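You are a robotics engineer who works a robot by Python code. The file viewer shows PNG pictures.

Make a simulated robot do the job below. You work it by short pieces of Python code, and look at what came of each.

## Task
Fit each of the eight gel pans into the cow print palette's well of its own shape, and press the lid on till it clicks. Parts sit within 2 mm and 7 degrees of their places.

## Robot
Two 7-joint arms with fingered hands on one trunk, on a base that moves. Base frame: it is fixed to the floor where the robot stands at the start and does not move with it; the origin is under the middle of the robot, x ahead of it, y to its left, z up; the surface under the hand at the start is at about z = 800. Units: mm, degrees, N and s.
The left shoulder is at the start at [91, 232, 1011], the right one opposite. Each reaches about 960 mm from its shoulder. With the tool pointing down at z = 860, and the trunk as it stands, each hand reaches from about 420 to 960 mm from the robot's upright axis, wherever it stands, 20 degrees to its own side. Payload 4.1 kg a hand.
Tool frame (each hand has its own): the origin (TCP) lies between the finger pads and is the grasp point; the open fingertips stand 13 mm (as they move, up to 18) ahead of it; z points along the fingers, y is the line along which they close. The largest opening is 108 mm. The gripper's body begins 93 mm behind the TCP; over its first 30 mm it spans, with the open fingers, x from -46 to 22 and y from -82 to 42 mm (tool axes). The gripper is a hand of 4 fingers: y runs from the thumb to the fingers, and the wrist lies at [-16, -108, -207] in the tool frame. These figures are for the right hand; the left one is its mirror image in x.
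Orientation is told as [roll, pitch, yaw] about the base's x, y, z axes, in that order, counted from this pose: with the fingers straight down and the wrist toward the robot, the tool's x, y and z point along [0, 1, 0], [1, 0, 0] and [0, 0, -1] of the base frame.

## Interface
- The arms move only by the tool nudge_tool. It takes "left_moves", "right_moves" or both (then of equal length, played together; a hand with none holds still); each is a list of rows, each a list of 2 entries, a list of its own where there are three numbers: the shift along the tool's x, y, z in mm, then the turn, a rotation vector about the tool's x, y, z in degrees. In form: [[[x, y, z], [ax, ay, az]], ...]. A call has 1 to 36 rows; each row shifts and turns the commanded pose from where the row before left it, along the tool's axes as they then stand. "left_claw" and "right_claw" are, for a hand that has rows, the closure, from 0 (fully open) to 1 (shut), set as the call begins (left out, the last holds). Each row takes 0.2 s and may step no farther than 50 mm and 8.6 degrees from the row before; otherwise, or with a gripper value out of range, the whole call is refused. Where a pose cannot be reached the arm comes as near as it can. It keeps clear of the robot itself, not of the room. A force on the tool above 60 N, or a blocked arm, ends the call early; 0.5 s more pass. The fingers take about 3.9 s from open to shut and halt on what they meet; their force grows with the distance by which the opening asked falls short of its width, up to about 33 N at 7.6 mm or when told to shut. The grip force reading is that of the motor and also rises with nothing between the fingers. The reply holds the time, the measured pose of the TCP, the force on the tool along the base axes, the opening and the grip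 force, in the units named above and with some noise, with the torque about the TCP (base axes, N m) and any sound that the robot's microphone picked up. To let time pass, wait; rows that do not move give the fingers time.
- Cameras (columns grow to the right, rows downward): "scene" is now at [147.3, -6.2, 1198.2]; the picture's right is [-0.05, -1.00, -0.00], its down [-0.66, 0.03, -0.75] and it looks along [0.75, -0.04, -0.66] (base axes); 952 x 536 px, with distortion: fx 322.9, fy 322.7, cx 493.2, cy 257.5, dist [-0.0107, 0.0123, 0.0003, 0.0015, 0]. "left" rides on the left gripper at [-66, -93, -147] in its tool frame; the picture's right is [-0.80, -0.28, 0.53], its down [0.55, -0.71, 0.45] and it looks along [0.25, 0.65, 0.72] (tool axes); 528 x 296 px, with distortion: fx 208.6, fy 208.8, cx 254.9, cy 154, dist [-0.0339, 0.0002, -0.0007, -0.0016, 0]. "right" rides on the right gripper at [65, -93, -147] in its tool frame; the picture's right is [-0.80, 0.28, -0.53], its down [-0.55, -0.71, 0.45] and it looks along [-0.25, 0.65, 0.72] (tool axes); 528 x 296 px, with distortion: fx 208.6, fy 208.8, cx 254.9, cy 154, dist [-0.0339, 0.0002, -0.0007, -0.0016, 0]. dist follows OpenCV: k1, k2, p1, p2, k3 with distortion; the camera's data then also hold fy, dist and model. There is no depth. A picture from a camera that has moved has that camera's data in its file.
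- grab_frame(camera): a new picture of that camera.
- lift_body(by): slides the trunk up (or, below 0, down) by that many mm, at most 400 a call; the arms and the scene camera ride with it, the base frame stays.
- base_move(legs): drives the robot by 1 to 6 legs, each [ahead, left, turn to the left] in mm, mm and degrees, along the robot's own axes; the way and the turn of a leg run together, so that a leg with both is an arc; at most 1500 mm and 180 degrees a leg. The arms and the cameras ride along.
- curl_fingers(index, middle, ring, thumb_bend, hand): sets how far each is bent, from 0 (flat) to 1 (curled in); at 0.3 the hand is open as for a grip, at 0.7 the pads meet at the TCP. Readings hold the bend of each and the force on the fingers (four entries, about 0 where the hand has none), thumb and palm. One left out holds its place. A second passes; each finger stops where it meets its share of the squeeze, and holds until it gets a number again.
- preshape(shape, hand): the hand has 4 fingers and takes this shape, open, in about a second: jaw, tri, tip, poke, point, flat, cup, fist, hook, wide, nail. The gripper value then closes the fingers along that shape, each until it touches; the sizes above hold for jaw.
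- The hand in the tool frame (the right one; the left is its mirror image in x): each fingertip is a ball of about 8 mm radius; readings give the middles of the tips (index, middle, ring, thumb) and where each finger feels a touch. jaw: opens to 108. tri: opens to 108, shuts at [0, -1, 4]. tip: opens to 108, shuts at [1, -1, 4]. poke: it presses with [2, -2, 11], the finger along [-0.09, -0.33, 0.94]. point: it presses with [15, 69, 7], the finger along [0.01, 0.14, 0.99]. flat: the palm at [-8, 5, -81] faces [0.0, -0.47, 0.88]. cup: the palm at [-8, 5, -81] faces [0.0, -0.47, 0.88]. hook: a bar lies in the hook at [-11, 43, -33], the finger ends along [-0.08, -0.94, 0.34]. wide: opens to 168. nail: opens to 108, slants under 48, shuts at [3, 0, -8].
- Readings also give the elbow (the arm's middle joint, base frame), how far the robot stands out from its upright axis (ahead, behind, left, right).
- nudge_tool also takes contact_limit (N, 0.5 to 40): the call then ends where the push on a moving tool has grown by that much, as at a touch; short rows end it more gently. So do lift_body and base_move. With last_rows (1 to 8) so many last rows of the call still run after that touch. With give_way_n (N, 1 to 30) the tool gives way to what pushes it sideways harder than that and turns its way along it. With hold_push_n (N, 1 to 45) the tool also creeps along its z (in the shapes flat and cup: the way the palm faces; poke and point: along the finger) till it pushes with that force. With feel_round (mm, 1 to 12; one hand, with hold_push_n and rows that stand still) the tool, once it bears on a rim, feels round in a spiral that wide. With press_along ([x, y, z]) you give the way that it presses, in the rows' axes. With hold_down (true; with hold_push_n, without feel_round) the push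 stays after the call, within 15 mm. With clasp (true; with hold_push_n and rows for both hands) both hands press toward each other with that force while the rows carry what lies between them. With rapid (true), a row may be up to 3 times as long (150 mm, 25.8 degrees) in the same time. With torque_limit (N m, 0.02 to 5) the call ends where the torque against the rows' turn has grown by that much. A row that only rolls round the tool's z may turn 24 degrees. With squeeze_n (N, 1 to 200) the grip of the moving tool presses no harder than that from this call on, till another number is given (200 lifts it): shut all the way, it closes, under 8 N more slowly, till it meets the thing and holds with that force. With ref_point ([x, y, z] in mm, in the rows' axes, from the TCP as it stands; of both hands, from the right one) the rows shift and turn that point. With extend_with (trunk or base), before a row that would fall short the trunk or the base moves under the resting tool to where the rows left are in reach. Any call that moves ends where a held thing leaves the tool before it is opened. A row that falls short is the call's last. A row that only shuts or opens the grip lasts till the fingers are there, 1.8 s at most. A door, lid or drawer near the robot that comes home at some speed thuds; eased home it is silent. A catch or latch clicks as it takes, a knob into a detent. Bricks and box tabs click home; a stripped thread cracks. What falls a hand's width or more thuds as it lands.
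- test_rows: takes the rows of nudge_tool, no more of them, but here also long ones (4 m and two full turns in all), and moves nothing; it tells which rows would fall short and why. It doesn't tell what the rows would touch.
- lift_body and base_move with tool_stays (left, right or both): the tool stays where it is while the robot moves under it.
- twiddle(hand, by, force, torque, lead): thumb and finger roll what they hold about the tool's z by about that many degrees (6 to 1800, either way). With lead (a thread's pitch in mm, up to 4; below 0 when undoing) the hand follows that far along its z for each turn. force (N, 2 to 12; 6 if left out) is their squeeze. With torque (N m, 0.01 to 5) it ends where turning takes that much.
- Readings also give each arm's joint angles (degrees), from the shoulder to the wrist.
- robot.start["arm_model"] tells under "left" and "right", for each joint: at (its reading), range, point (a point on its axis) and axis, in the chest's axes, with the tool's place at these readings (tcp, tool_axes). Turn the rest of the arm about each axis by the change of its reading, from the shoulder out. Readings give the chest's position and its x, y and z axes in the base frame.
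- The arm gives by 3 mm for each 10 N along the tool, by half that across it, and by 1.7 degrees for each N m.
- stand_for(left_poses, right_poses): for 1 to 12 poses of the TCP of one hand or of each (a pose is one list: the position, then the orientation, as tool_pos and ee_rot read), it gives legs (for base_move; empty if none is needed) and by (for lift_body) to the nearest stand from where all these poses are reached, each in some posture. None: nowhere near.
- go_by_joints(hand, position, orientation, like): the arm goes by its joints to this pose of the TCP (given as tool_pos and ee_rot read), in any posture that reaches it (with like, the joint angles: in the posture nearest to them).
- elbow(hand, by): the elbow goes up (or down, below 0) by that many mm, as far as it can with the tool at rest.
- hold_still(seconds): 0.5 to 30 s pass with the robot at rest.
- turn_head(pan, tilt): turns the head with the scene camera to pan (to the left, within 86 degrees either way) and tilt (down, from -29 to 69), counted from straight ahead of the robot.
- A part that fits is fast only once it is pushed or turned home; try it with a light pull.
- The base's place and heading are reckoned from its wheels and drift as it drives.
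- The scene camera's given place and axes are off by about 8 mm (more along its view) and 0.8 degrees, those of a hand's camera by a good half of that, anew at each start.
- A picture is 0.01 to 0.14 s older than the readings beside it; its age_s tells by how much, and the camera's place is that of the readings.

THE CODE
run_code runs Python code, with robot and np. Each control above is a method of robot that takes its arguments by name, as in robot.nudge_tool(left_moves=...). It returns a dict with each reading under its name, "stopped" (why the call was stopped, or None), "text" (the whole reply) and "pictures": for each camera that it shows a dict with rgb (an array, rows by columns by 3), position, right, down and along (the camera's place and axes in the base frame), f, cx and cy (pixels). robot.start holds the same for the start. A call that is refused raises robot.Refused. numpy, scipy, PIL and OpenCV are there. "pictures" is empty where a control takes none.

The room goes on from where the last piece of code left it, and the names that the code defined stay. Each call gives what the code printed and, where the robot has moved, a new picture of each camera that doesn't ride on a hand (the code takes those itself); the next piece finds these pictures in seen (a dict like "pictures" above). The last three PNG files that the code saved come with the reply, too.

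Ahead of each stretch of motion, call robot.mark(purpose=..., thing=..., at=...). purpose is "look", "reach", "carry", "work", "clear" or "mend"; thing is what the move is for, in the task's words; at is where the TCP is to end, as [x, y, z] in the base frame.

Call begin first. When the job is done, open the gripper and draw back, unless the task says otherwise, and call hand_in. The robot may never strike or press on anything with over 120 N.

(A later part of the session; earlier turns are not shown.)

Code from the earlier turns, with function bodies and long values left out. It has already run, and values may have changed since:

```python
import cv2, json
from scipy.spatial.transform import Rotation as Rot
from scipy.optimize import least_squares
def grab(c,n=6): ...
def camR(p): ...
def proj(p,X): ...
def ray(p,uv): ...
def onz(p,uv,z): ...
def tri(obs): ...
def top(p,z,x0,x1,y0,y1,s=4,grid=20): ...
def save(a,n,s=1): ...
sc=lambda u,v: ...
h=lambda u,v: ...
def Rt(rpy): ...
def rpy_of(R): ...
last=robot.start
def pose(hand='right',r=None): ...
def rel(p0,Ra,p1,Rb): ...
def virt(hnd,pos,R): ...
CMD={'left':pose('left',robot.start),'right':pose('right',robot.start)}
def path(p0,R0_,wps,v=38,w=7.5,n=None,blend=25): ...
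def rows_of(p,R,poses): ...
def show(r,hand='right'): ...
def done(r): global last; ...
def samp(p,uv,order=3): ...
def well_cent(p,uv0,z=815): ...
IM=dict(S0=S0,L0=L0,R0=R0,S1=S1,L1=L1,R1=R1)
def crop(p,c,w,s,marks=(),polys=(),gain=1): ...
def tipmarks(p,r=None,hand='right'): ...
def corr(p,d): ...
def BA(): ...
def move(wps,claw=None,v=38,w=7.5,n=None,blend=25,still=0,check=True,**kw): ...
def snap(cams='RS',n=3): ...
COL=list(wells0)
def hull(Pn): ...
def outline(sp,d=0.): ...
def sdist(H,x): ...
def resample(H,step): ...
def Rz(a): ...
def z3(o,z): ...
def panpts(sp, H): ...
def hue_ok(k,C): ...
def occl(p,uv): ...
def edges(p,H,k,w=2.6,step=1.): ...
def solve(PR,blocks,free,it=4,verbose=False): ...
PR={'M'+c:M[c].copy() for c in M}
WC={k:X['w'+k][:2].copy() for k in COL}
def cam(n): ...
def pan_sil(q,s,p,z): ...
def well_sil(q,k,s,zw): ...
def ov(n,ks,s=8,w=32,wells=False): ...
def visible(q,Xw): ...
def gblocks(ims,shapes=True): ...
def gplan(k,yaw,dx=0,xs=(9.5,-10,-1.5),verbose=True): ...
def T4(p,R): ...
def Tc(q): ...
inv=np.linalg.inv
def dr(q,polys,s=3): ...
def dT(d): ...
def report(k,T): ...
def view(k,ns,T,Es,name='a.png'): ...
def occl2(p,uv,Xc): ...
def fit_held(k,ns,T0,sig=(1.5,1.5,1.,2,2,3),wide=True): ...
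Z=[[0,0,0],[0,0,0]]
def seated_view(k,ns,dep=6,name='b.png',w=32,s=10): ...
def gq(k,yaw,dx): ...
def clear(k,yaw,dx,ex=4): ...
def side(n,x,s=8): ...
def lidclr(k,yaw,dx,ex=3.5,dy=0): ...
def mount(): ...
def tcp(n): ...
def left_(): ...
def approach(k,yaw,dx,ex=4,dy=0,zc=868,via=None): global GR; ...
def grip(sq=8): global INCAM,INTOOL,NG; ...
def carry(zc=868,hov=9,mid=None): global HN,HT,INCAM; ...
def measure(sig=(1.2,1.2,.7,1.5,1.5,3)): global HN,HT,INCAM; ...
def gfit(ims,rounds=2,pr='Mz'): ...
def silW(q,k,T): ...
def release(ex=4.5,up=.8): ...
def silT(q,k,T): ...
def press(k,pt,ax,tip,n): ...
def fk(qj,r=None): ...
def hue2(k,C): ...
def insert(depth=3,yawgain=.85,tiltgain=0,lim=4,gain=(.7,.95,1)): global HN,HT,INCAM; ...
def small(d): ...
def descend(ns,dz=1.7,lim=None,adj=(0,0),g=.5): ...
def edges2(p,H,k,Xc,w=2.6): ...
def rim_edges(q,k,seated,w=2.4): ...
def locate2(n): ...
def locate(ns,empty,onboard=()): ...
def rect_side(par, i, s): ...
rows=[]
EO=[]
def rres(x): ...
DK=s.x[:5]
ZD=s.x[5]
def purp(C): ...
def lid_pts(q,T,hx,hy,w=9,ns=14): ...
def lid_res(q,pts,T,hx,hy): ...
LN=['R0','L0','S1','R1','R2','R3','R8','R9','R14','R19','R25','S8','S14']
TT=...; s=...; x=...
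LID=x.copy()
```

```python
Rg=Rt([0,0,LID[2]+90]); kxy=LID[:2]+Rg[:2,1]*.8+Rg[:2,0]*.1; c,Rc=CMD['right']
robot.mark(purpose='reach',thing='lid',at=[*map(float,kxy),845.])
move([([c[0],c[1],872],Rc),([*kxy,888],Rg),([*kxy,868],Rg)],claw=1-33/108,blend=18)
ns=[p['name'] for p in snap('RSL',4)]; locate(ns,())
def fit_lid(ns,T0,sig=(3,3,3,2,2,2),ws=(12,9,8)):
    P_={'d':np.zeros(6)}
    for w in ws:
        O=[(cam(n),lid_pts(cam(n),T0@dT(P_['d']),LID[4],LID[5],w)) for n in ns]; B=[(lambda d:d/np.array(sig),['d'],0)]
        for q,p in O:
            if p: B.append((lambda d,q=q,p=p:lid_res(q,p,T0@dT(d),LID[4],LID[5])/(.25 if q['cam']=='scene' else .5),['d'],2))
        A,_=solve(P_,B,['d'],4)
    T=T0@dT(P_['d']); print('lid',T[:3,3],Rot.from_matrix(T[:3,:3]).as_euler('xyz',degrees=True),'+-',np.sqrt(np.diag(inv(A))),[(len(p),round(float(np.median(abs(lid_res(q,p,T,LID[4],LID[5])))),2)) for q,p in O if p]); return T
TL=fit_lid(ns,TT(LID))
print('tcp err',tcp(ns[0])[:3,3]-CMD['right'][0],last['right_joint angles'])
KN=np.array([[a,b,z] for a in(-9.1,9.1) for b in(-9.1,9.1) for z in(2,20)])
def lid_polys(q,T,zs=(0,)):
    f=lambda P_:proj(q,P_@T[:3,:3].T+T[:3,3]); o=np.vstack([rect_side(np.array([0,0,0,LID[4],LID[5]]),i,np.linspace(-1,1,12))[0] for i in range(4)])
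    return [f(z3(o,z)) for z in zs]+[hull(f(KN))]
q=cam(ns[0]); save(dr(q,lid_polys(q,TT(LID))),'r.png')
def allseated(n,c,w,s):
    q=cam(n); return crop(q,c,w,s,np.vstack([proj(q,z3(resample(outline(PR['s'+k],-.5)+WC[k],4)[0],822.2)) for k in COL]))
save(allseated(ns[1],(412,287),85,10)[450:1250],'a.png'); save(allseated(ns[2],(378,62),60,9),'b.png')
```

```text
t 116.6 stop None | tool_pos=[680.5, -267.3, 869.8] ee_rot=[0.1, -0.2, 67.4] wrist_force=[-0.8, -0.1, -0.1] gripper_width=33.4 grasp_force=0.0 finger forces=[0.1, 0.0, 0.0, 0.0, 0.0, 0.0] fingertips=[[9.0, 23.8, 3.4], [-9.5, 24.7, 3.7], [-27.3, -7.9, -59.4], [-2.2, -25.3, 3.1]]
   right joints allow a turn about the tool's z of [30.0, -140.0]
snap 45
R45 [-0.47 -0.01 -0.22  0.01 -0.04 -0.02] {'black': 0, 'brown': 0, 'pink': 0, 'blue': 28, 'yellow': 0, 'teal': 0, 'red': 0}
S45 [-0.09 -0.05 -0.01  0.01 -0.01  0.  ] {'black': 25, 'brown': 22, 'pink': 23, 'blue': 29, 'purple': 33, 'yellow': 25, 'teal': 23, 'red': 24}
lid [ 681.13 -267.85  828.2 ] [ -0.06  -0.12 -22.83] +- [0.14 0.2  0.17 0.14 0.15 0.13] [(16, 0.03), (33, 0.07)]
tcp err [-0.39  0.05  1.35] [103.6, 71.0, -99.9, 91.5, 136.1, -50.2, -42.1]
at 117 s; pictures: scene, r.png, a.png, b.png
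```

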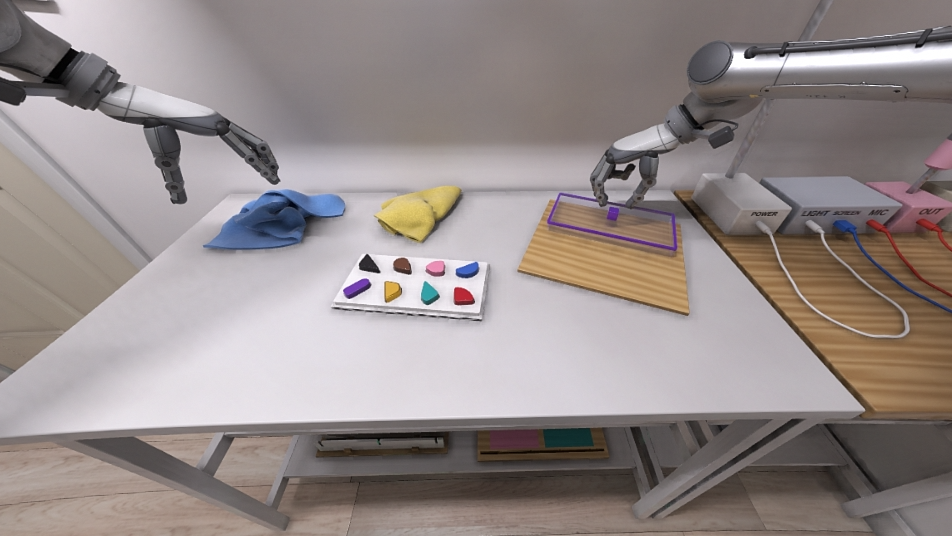

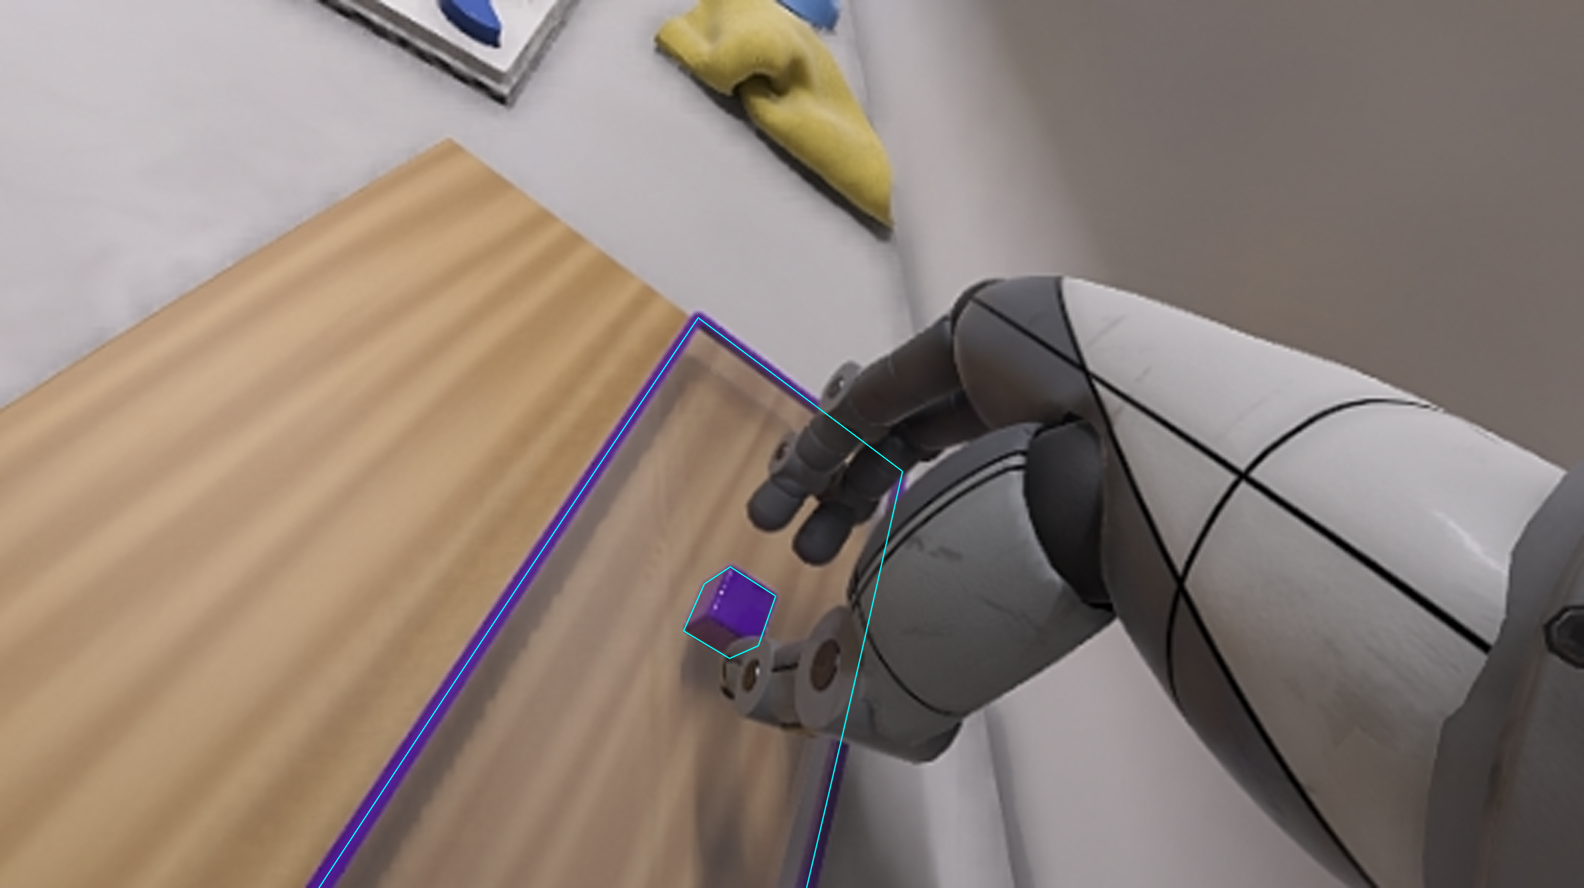

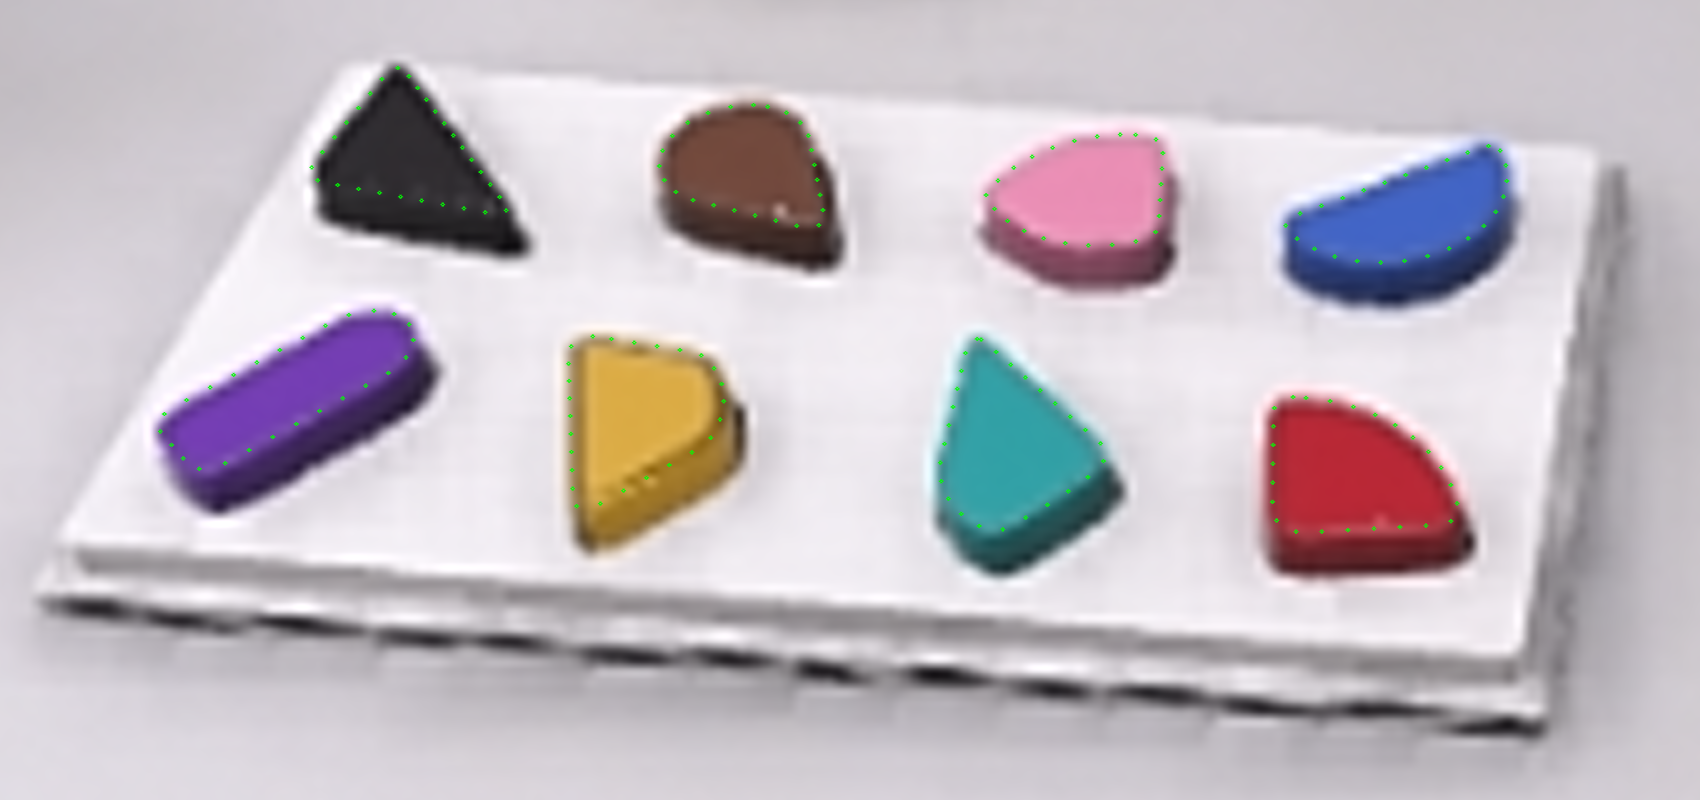

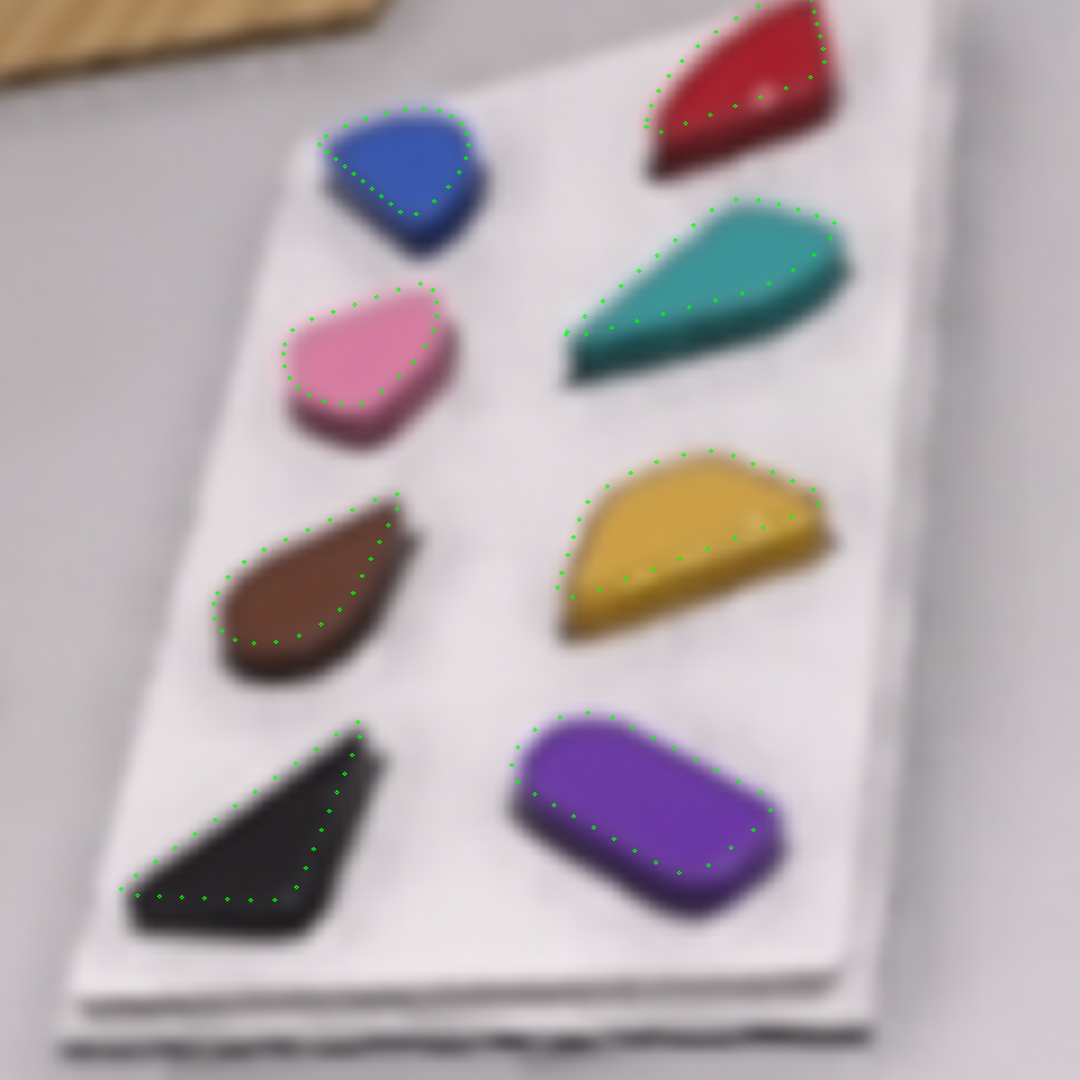

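```python
c,Rc=CMD['right']
move([([c[0]+.3,c[1],844.6],Rc)],v=10,check=False)
r=done(robot.nudge_tool(right_moves=[Z,Z],right_claw=1,squeeze_n=14))
ns=[p['name'] for p in snap('RS',4)]; locate(ns,())
TL=fit_lid(ns,TT(LID)); LINCAM=inv(Tc(cam(ns[0])))@TL; LINTOOL=inv(tcp(ns[0]))@TL; print(LINTOOL)
q=cam(ns[0]); save(dr(q,lid_polys(q,TL),2),'r.png'); save(crop(q,(255,195),36,10,gain=1.4),'a.png')
```

```text
t 117.9 stop None | tool_pos=[681.0, -266.6, 845.2] ee_rot=[0.1, -0.2, 67.4] wrist_force=[-0.3, -0.5, 0.1] gripper_width=33.4 grasp_force=0.1 finger forces=[0.0, 0.1, 0.0, 0.1, 0.0, 0.1] fingertips=[[9.0, 23.8, 3.4], [-9.5, 24.7, 3.7], [-27.3, -7.9, -59.4], [-2.2, -25.3, 3.1]]
   right joints allow a turn about the tool's z of [30.0, -140.0]
t 119.8 stop None | tool_pos=[680.9, -266.5, 845.1] ee_rot=[0.1, -0.2, 67.4] wrist_force=[-0.8, -0.6, 0.3] gripper_width=16.8 grasp_force=13.9 finger forces=[5.2, 6.7, 0.0, 0.1, 12.5, 0.0] fingertips=[[9.7, 14.9, 3.4], [-10.1, 13.6, 4.2], [-25.7, -6.5, -66.5], [-0.1, -16.6, 3.2]]
   left_mean force [0.22, -0.07, 0.2]
   right_mean force [0.12, 0.28, 0.14]
   right_touch [[8.9, 8.8, 4.1], [-9.5, 8.5, 3.8], None, [-0.1, -10.8, 3.3]]
   right joints allow a turn about the tool's z of [30.0, -140.0]
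snap 46
R46 [0. 0. 0. 0. 0. 0.] {'black': 0, 'brown': 0, 'pink': 0, 'blue': 0, 'red': 0}
S46 [-0.08 -0.03 -0.02  0.   -0.01 -0.  ] {'black': 25, 'brown': 22, 'pink': 23, 'blue': 29, 'purple': 33, 'yellow': 25, 'teal': 23, 'red': 24}
lid [ 682.14 -268.79  827.62] [ -0.05  -0.31 -22.86] +- [0.13 0.21 0.19 0.15 0.17 0.12] [(17, 0.09), (31, 0.11)]
[[-1.   -0.01  0.01  0.11]
 [-0.01  1.    0.   -1.13]
 [-0.01  0.   -1.   18.83]
 [ 0.    0.    0.    1.  ]]
at 120 s; pictures: scene, r.png, a.png
```

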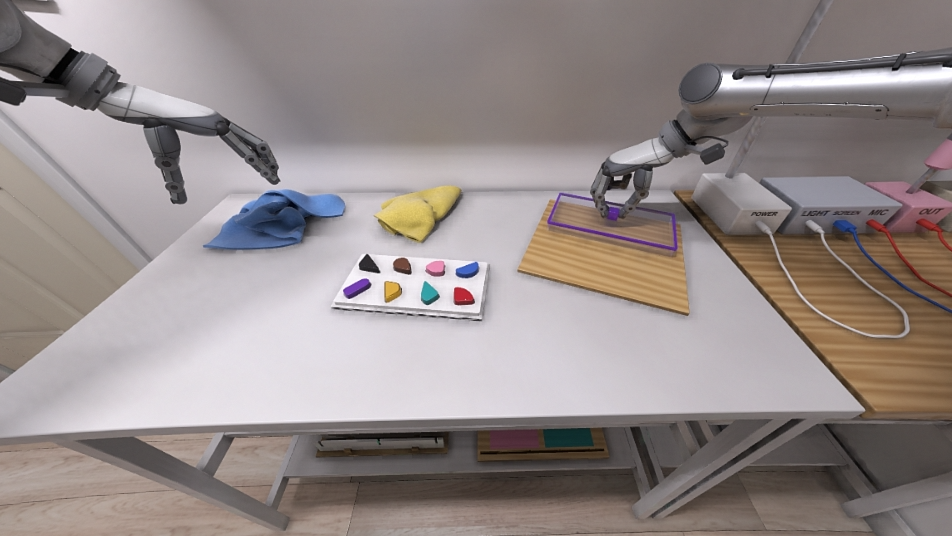

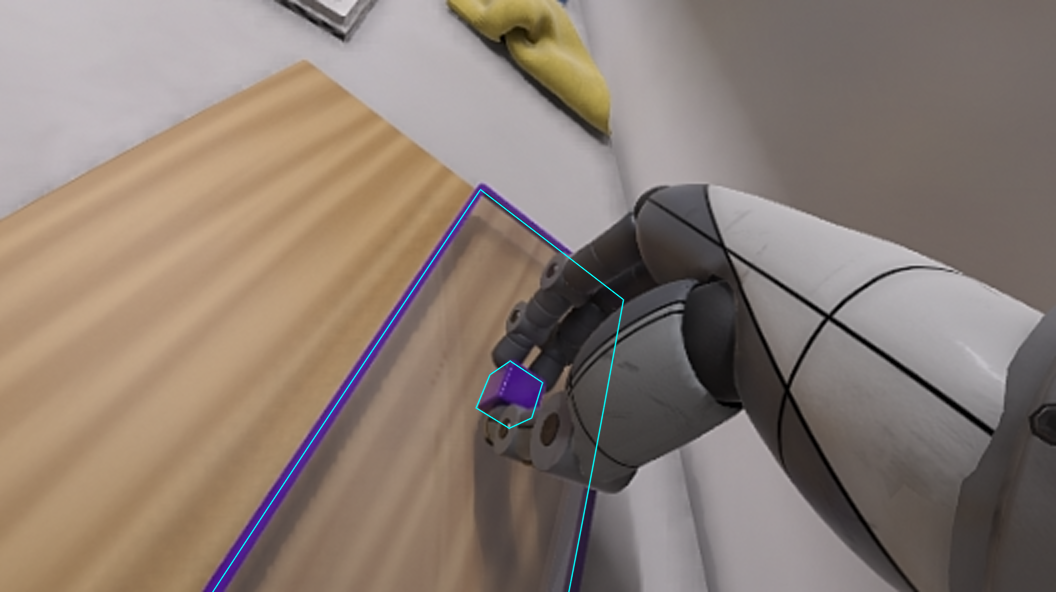

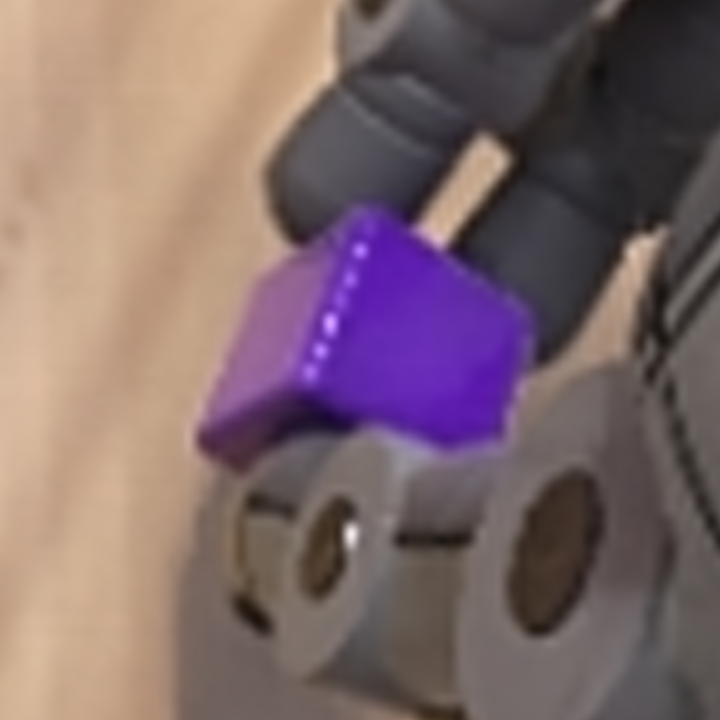

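```python
G=T4([*DK[:2],ZD+20.5+7],Rz(DK[2]))@inv(LINTOOL); g=G[:3,3]; Rg=Rt([0,0,rpy_of(G[:3,:3])[2]]); c,Rc=CMD['right']; print(g,rpy_of(G[:3,:3]))
robot.mark(purpose='carry',thing='lid',at=[float(g[0]),float(g[1]),846.])
move([([c[0],c[1],907],Rc),([g[0],g[1]-5,903],Rg),(g,Rg)],v=30,blend=22)
ns=[p['name'] for p in snap('RSL',4)]
for n in ns: locate2(n)
T0=Tc(cam(ns[0]))@LINCAM; print(T0[:3,3]); TL=fit_lid(ns,T0); print('deck',DK,ZD)
for sub in [ns[:2],ns[1:],ns[::2]]: fit_lid(sub,TL,ws=(8,))
def deck_poly(q): return proj(q,z3(np.vstack([rect_side(DK,i,np.linspace(-1,1,12))[0] for i in range(4)]),ZD))
def lidview(ns,TL):
    q=cam(ns[0]); save(dr(q,lid_polys(q,TL)+[deck_poly(q)],3),'r.png')
    q=cam(ns[1]); save(crop(q,(412,280),90,9,(),lid_polys(q,TL))[400:1250],'a.png')
    q=cam(ns[2]); save(crop(q,(378,62),66,7,(),lid_polys(q,TL)),'b.png')
lidview(ns,TL)
```

```text
[530.64 111.91 859.69] [ 0.47 -0.24 82.67]
t 124.1 stop None | tool_pos=[530.1, 111.6, 860.7] ee_rot=[0.1, 0.2, 82.6] wrist_force=[-0.2, -0.5, -2.0] gripper_width=17.0 grasp_force=14.1 finger forces=[5.6, 6.4, 0.0, 0.0, 12.0, 0.0] fingertips=[[9.9, 14.9, 3.9], [-10.1, 13.6, 4.2], [-27.6, -4.0, -70.5], [-0.2, -15.3, 3.7]]
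   right_touch [[10.6, 9.8, 4.1], [-10.2, 8.5, 3.4], None, [-0.3, -10.7, 3.0]]
   right joints allow a turn about the tool's z of [30.0, -180.0]
snap 47
R47 [-0.18 -0.16  0.94  0.01 -0.02 -0.02] {'black': 0, 'brown': 0, 'pink': 0, 'blue': 0, 'purple': 36, 'yellow': 15, 'teal': 31, 'red': 5}
S47 [-0.08 -0.03 -0.01  0.   -0.01  0.  ] {'black': 25, 'brown': 11, 'pink': 5, 'blue': 27, 'purple': 23, 'yellow': 10, 'teal': 18, 'red': 22}
L47 [-0.29 -0.79 -0.17  0.06 -0.01 -0.05] {'black': 36, 'brown': 25, 'pink': 0, 'blue': 0, 'purple': 22, 'yellow': 29, 'teal': 33, 'red': 28}
[529.81 111.47 840.67]
lid [529.57 110.46 842.85] [-0.64  0.5  -8.95] +- [0.11 0.13 0.16 0.1  0.11 0.09] [(17, 0.12), (37, 0.09), (24, 0.24)]
deck [530.24 110.89  -7.69  58.12 116.  ] 813.3611135143777
lid [529.57 110.56 842.82] [-0.69  0.49 -8.95] +- [0.13 0.14 0.17 0.1  0.12 0.1 ] [(17, 0.11), (37, 0.08)]
lid [529.62 110.46 842.84] [-0.7   0.48 -9.07] +- [0.28 0.15 0.3  0.14 0.12 0.14] [(37, 0.09), (24, 0.2)]
lid [529.44 109.66 842.9 ] [-0.5   0.99 -8.88] +- [0.13 0.46 0.81 0.46 0.62 0.12] [(17, 0.08), (24, 0.16)]
at 124 s; pictures: scene, r.png, a.png, b.png
```

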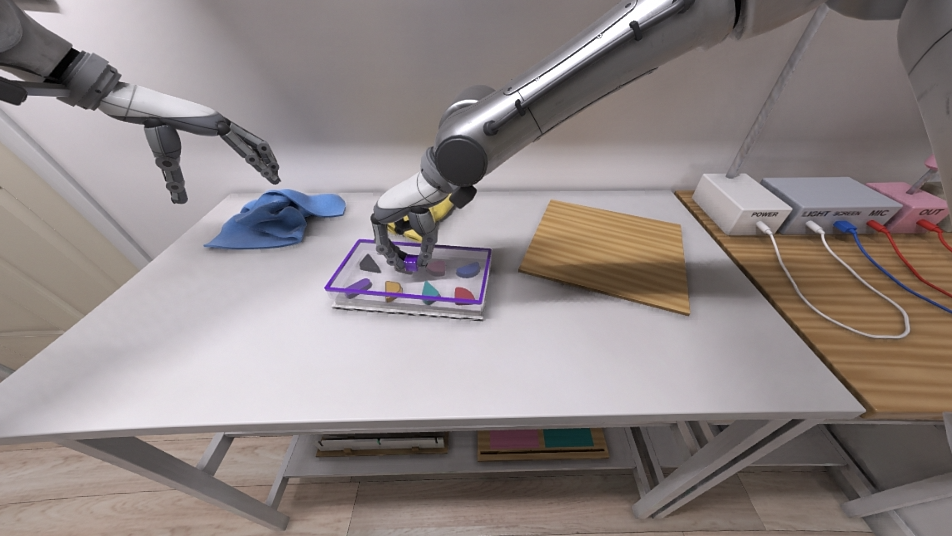

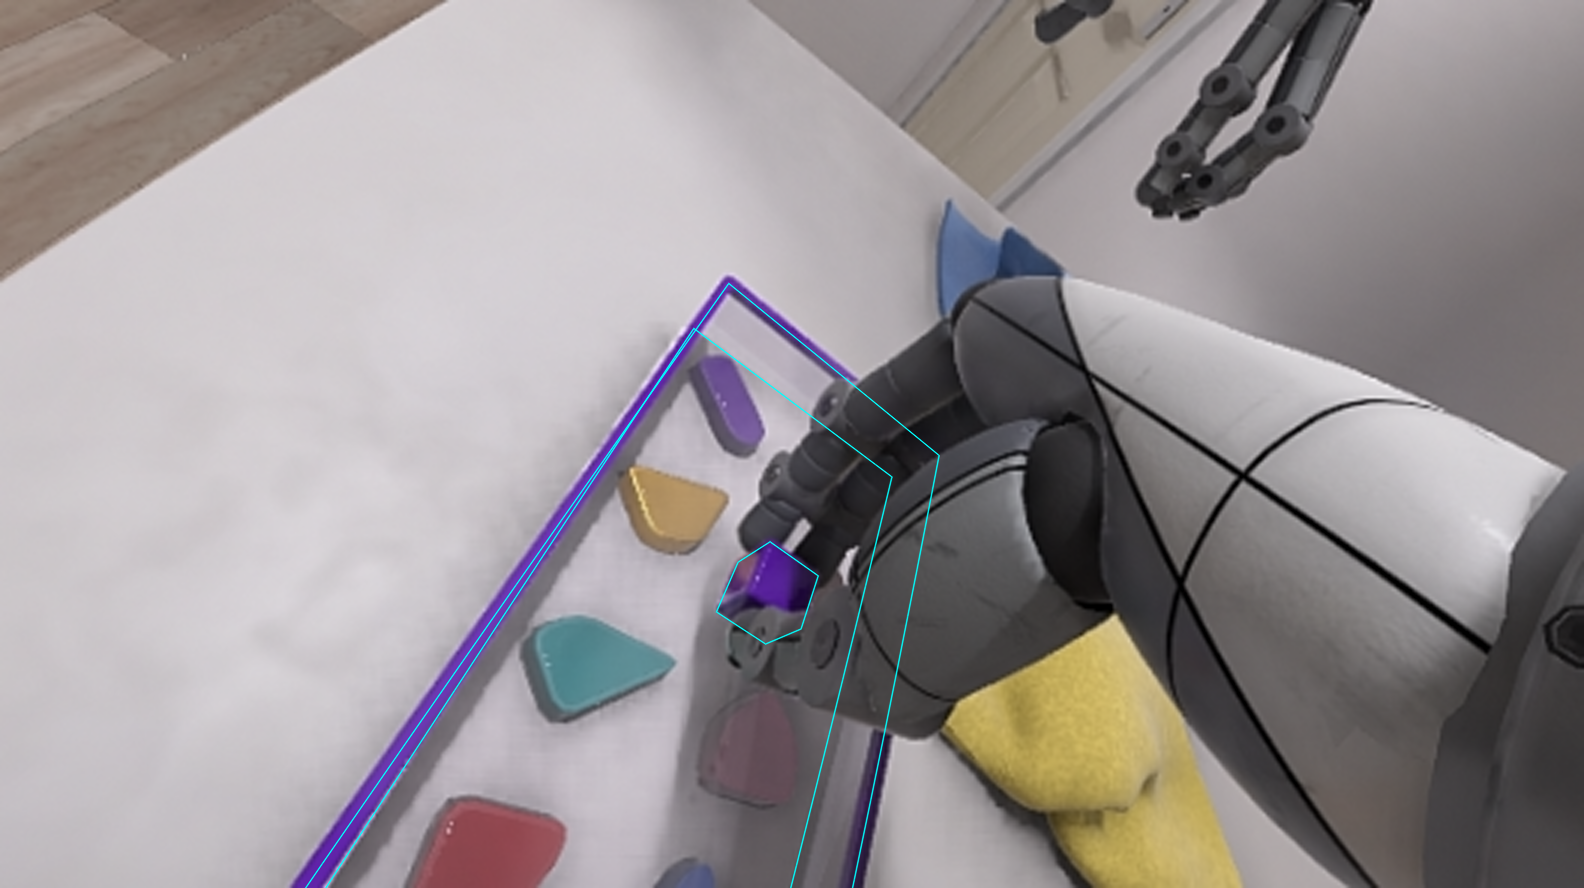

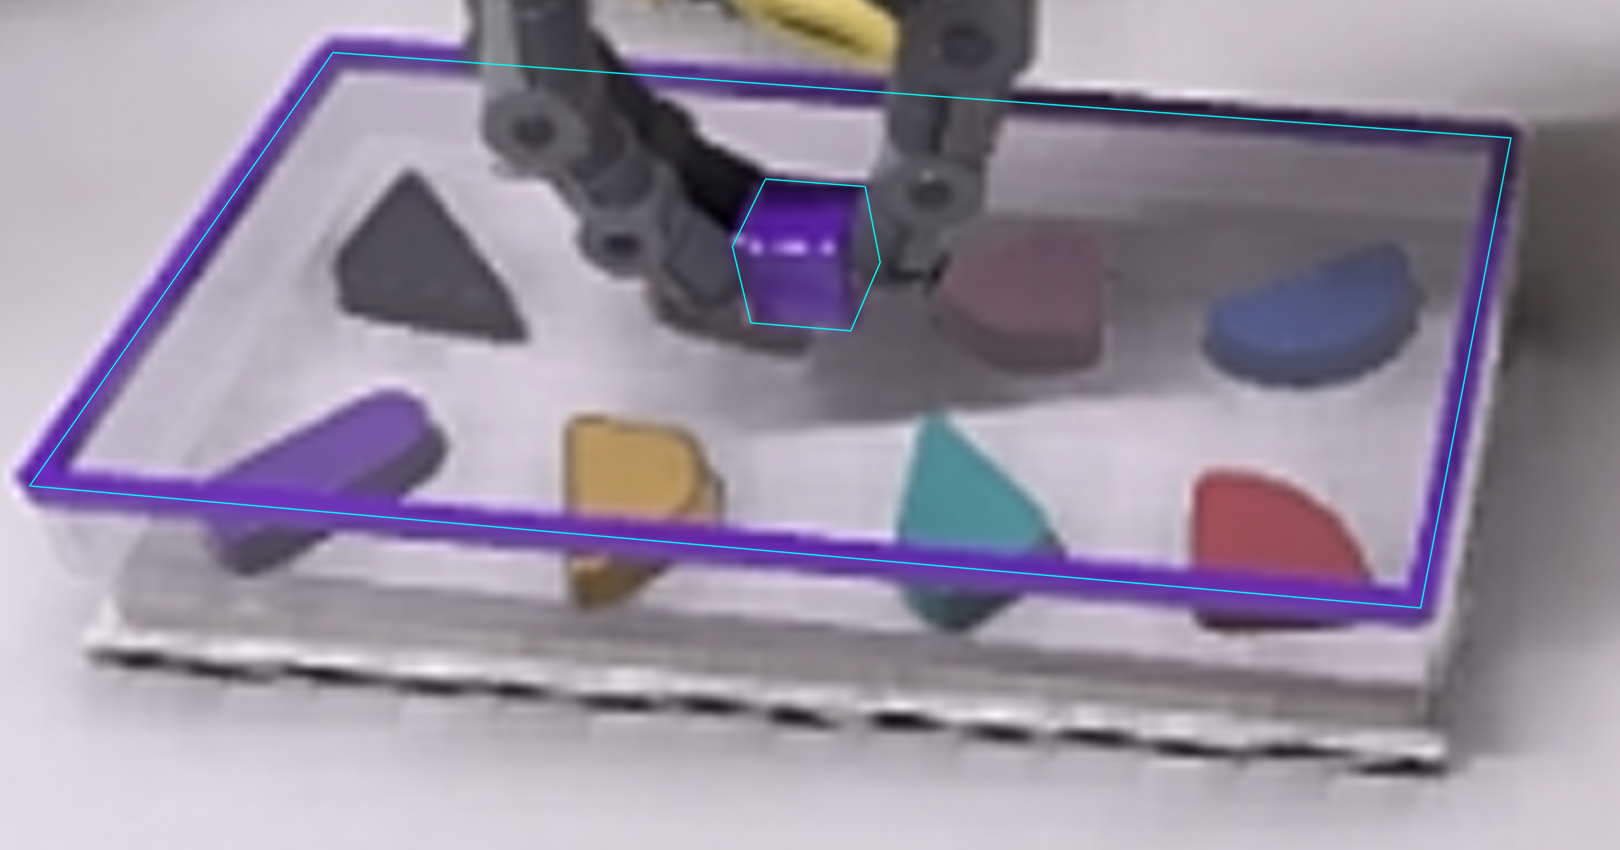

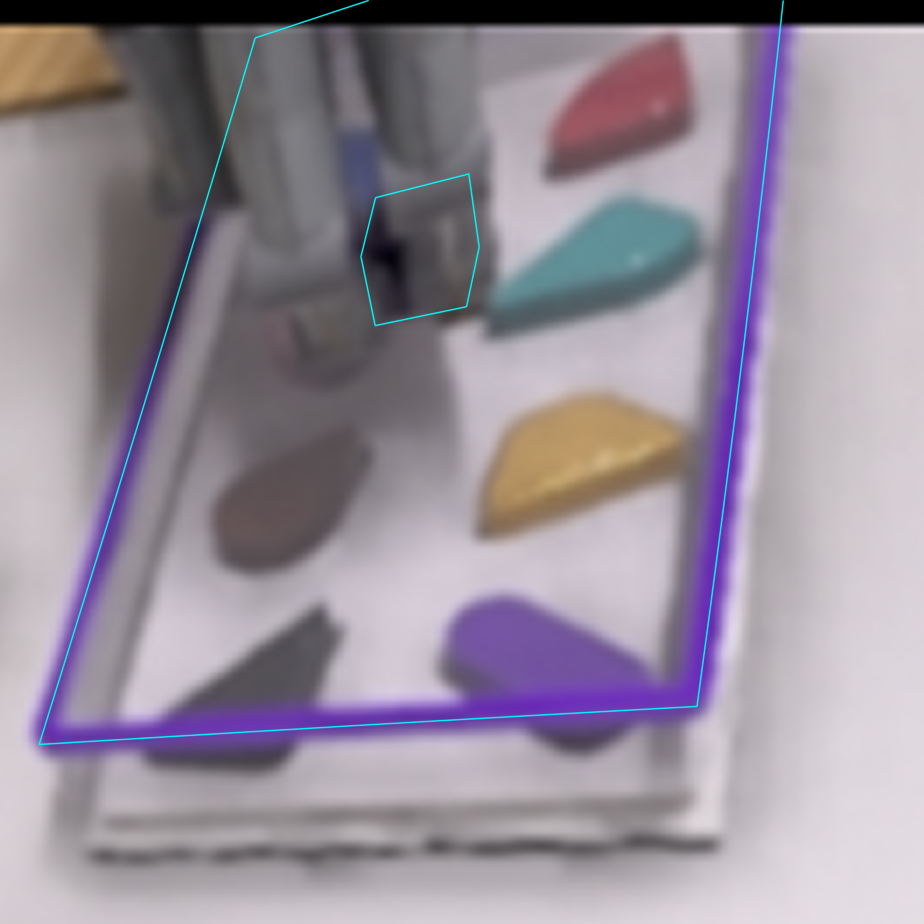

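```python
def lid_to(TL,z,gxy=.8,n=3,lim=5):
    c,Rc=CMD['right']; p=TL[:3,3]; dR=Rz(DK[2])@TL[:3,:3].T; tg=np.r_[p[:2]+gxy*(DK[:2]-p[:2]),z]
    c1=tg+dR@(c-p); dz=c[2]-c1[2]; ps=[(c1+[0,0,dz*f],dR@Rc) for f in np.linspace(1,0,n+1)[1:]]; z0=last['right_tool_pos'][2]
    r=done(robot.nudge_tool(right_moves=rows_of(c,Rc,ps),contact_limit=lim))
    CMD['right']=ps[-1] if not r['stopped'] else (np.r_[c1[:2],c[2]+r['right_tool_pos'][2]-z0],dR@Rc)
    return r
def lid_look():
    global ns,TL,LINCAM
    LINCAM=inv(Tc(cam(ns[0])))@TL
    ns=[p['name'] for p in snap('RSL',4)]
    for n in ns: locate2(n)
    TL=fit_lid(ns,Tc(cam(ns[0]))@LINCAM); print('deck',DK[:3]); lidview(ns,TL)
lid_to(TL,835.3); lid_look(); print(last['right_joint angles'],last['right_elbow'])
```

```text
t 125.2 stop None | tool_pos=[530.6, 111.8, 853.3] ee_rot=[-0.4, -0.5, 83.9] wrist_force=[0.1, 0.1, -0.7] gripper_width=16.9 grasp_force=14.3 finger forces=[5.1, 7.1, 0.0, 0.0, 12.4, 0.0] fingertips=[[9.9, 14.9, 3.9], [-9.5, 14.1, 3.5], [-27.6, -4.0, -70.5], [0.1, -17.5, 2.7]]
   right_touch [[9.8, 9.4, 3.8], [-8.9, 9.4, 3.6], None, [0.3, -11.2, 2.8]]
   right joints allow a turn about the tool's z of [20.0, -180.0]
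snap 48
R48 [-0.12 -0.03  1.17  0.01 -0.04 -0.05] {'black': 0, 'brown': 0, 'pink': 0, 'blue': 0, 'purple': 41, 'yellow': 6, 'teal': 34, 'red': 7}
S48 [-0.09 -0.09 -0.01  0.01 -0.01  0.  ] {'black': 25, 'brown': 2, 'pink': 0, 'blue': 26, 'purple': 16, 'yellow': 3, 'teal': 13, 'red': 12}
L48 [-0.32 -0.77 -0.16  0.06 -0.02 -0.05] {'black': 15, 'brown': 22, 'pink': 0, 'blue': 0, 'purple': 13, 'yellow': 28, 'teal': 28, 'red': 29}
lid [530.37 110.73 835.46] [ 0.36  0.12 -7.04] +- [0.11 0.13 0.16 0.1  0.12 0.09] [(16, 0.12), (35, 0.1), (27, 0.17)]
deck [530.24 110.89  -7.69]
[124.3, 36.7, -109.9, 113.3, 121.4, -17.4, -2.6] [400.8, -265.7, 1238.9]
at 125 s; pictures: scene, r.png, a.png, b.png
```

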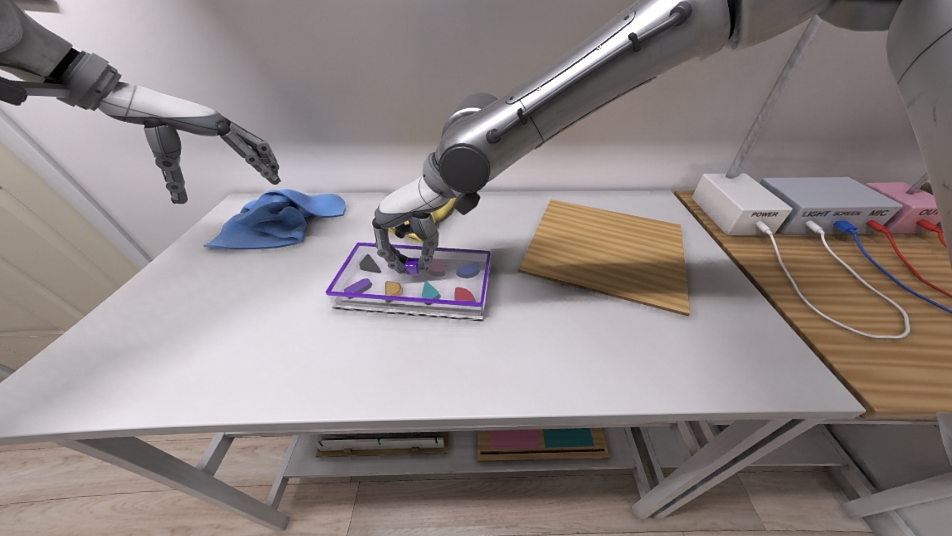

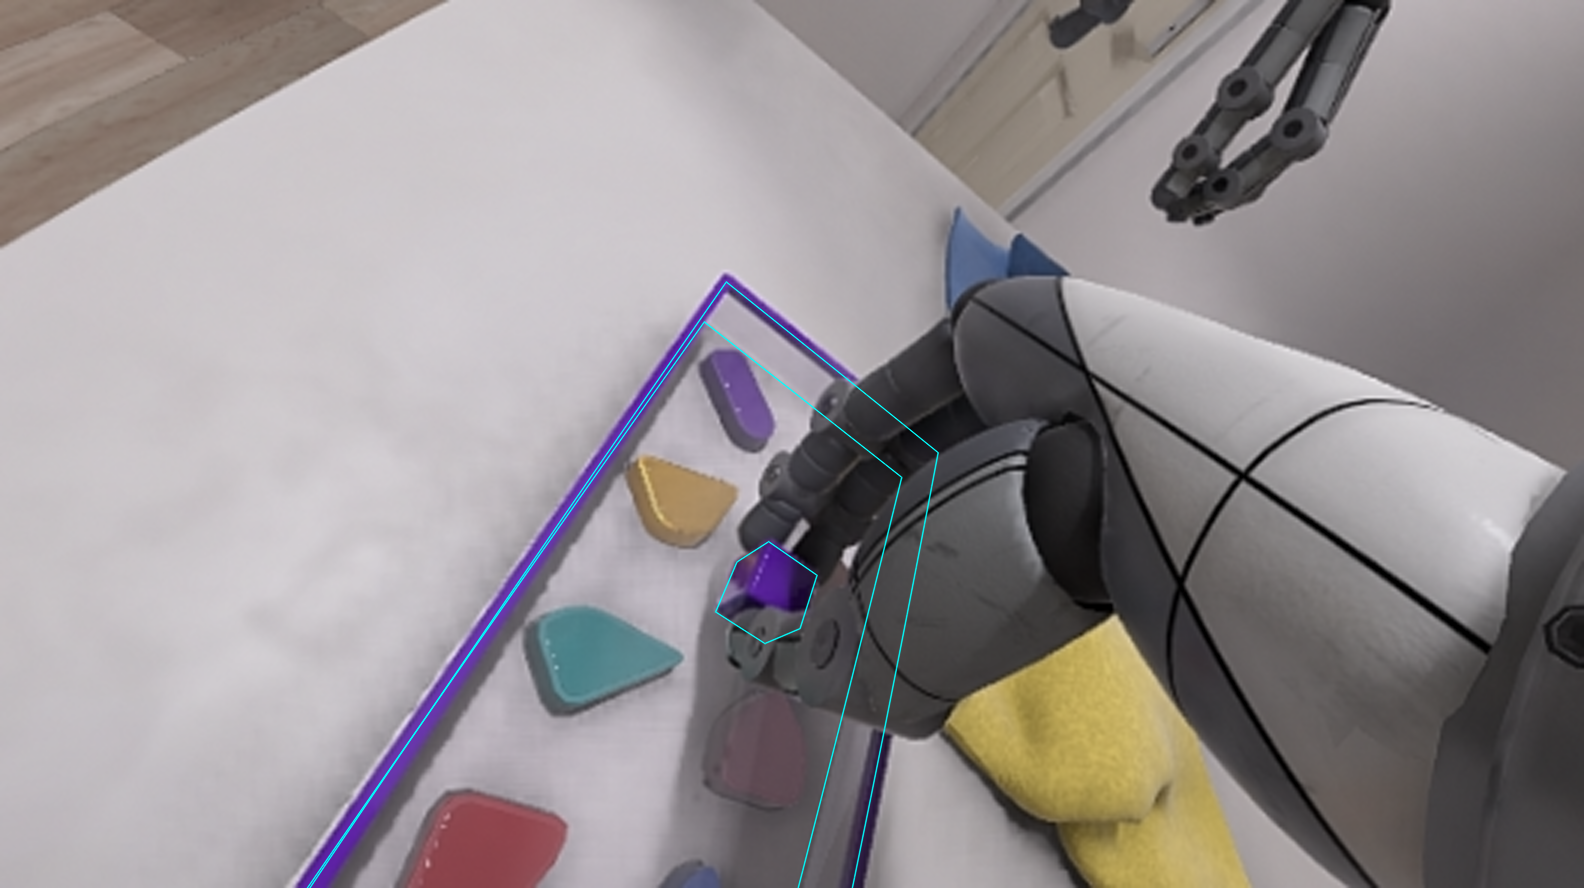

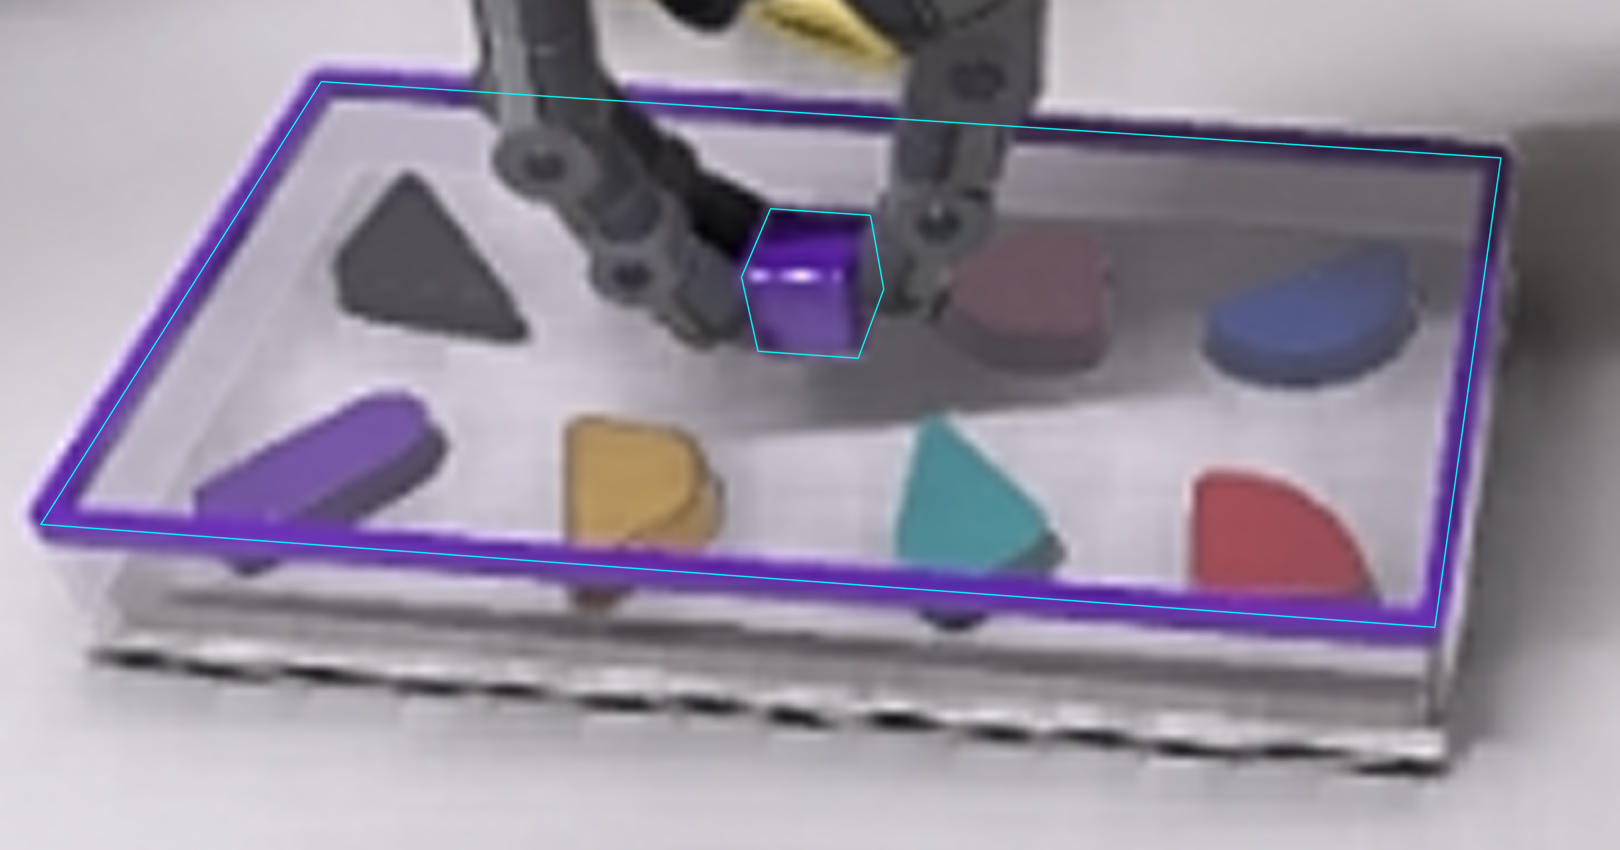

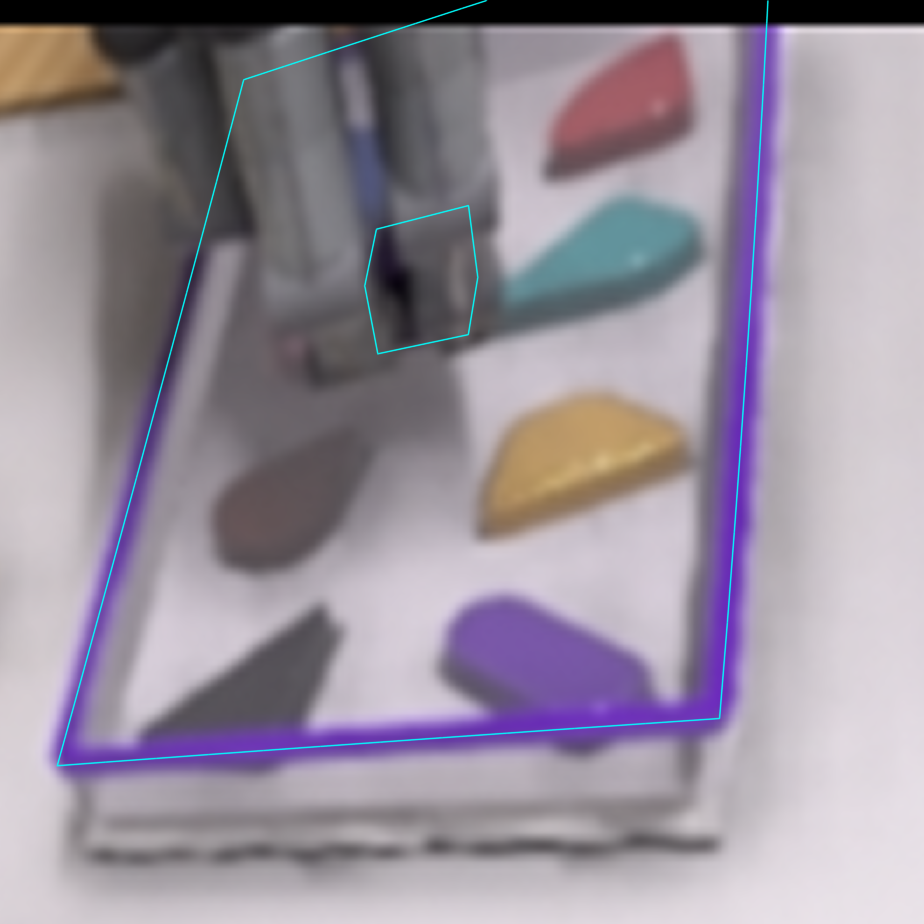

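```python
c,Rc=CMD['right']; p=TL[:3,3]; dR=Rot.from_rotvec(.65*Rot.from_matrix(Rz(DK[2])@TL[:3,:3].T).as_rotvec()).as_matrix(); c1=p+dR@(c-p); z0=last['right_tool_pos'][2]
ps=[(c1-[0,0,d],dR@Rc) for d in [.5,1.5,3,4.5,6,7.5]]
r=done(robot.nudge_tool(right_moves=rows_of(c,Rc,ps),contact_limit=7))
CMD['right']=ps[-1] if not r['stopped'] else (np.r_[c1[:2],c[2]+r['right_tool_pos'][2]-z0],dR@Rc)
print(r['right_moment']); lid_look()
```

```text
t 126.9 stop None | tool_pos=[530.0, 111.9, 846.0] ee_rot=[-0.5, -0.5, 83.9] wrist_force=[-0.9, 0.4, 0.4] gripper_width=16.6 grasp_force=13.7 finger forces=[4.6, 7.1, 0.0, 0.0, 12.5, 0.0] fingertips=[[9.9, 14.9, 3.9], [-9.5, 14.1, 3.5], [-27.6, -4.0, -70.5], [1.1, -15.8, 2.8]]
   right_touch [[9.4, 8.8, 4.2], [-9.4, 8.7, 4.3], None, [0.4, -11.5, 3.0]]
   right joints allow a turn about the tool's z of [20.0, -180.0]
[-0.03, -0.02, 0.0]
snap 49
R49 [ 0.74 -0.26  1.45  0.    0.02 -0.01] {'black': 0, 'brown': 0, 'pink': 0, 'blue': 0, 'purple': 43, 'yellow': 1, 'teal': 40, 'red': 1}
S49 [-0.1  -0.06 -0.02  0.01 -0.01  0.  ] {'black': 25, 'brown': 0, 'pink': 0, 'blue': 26, 'purple': 17, 'yellow': 0, 'teal': 6, 'red': 3}
L49 [-0.35 -0.84 -0.16  0.07 -0.02 -0.05] {'black': 19, 'brown': 21, 'pink': 0, 'blue': 0, 'purple': 19, 'yellow': 31, 'teal': 28, 'red': 29}
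lid [530.25 111.12 828.7 ] [-0.24  0.14 -7.54] +- [0.11 0.13 0.16 0.1  0.12 0.09] [(17, 0.16), (36, 0.08), (27, 0.25)]
deck [530.24 110.89  -7.69]
at 127 s; pictures: scene, r.png, a.png, b.png
```

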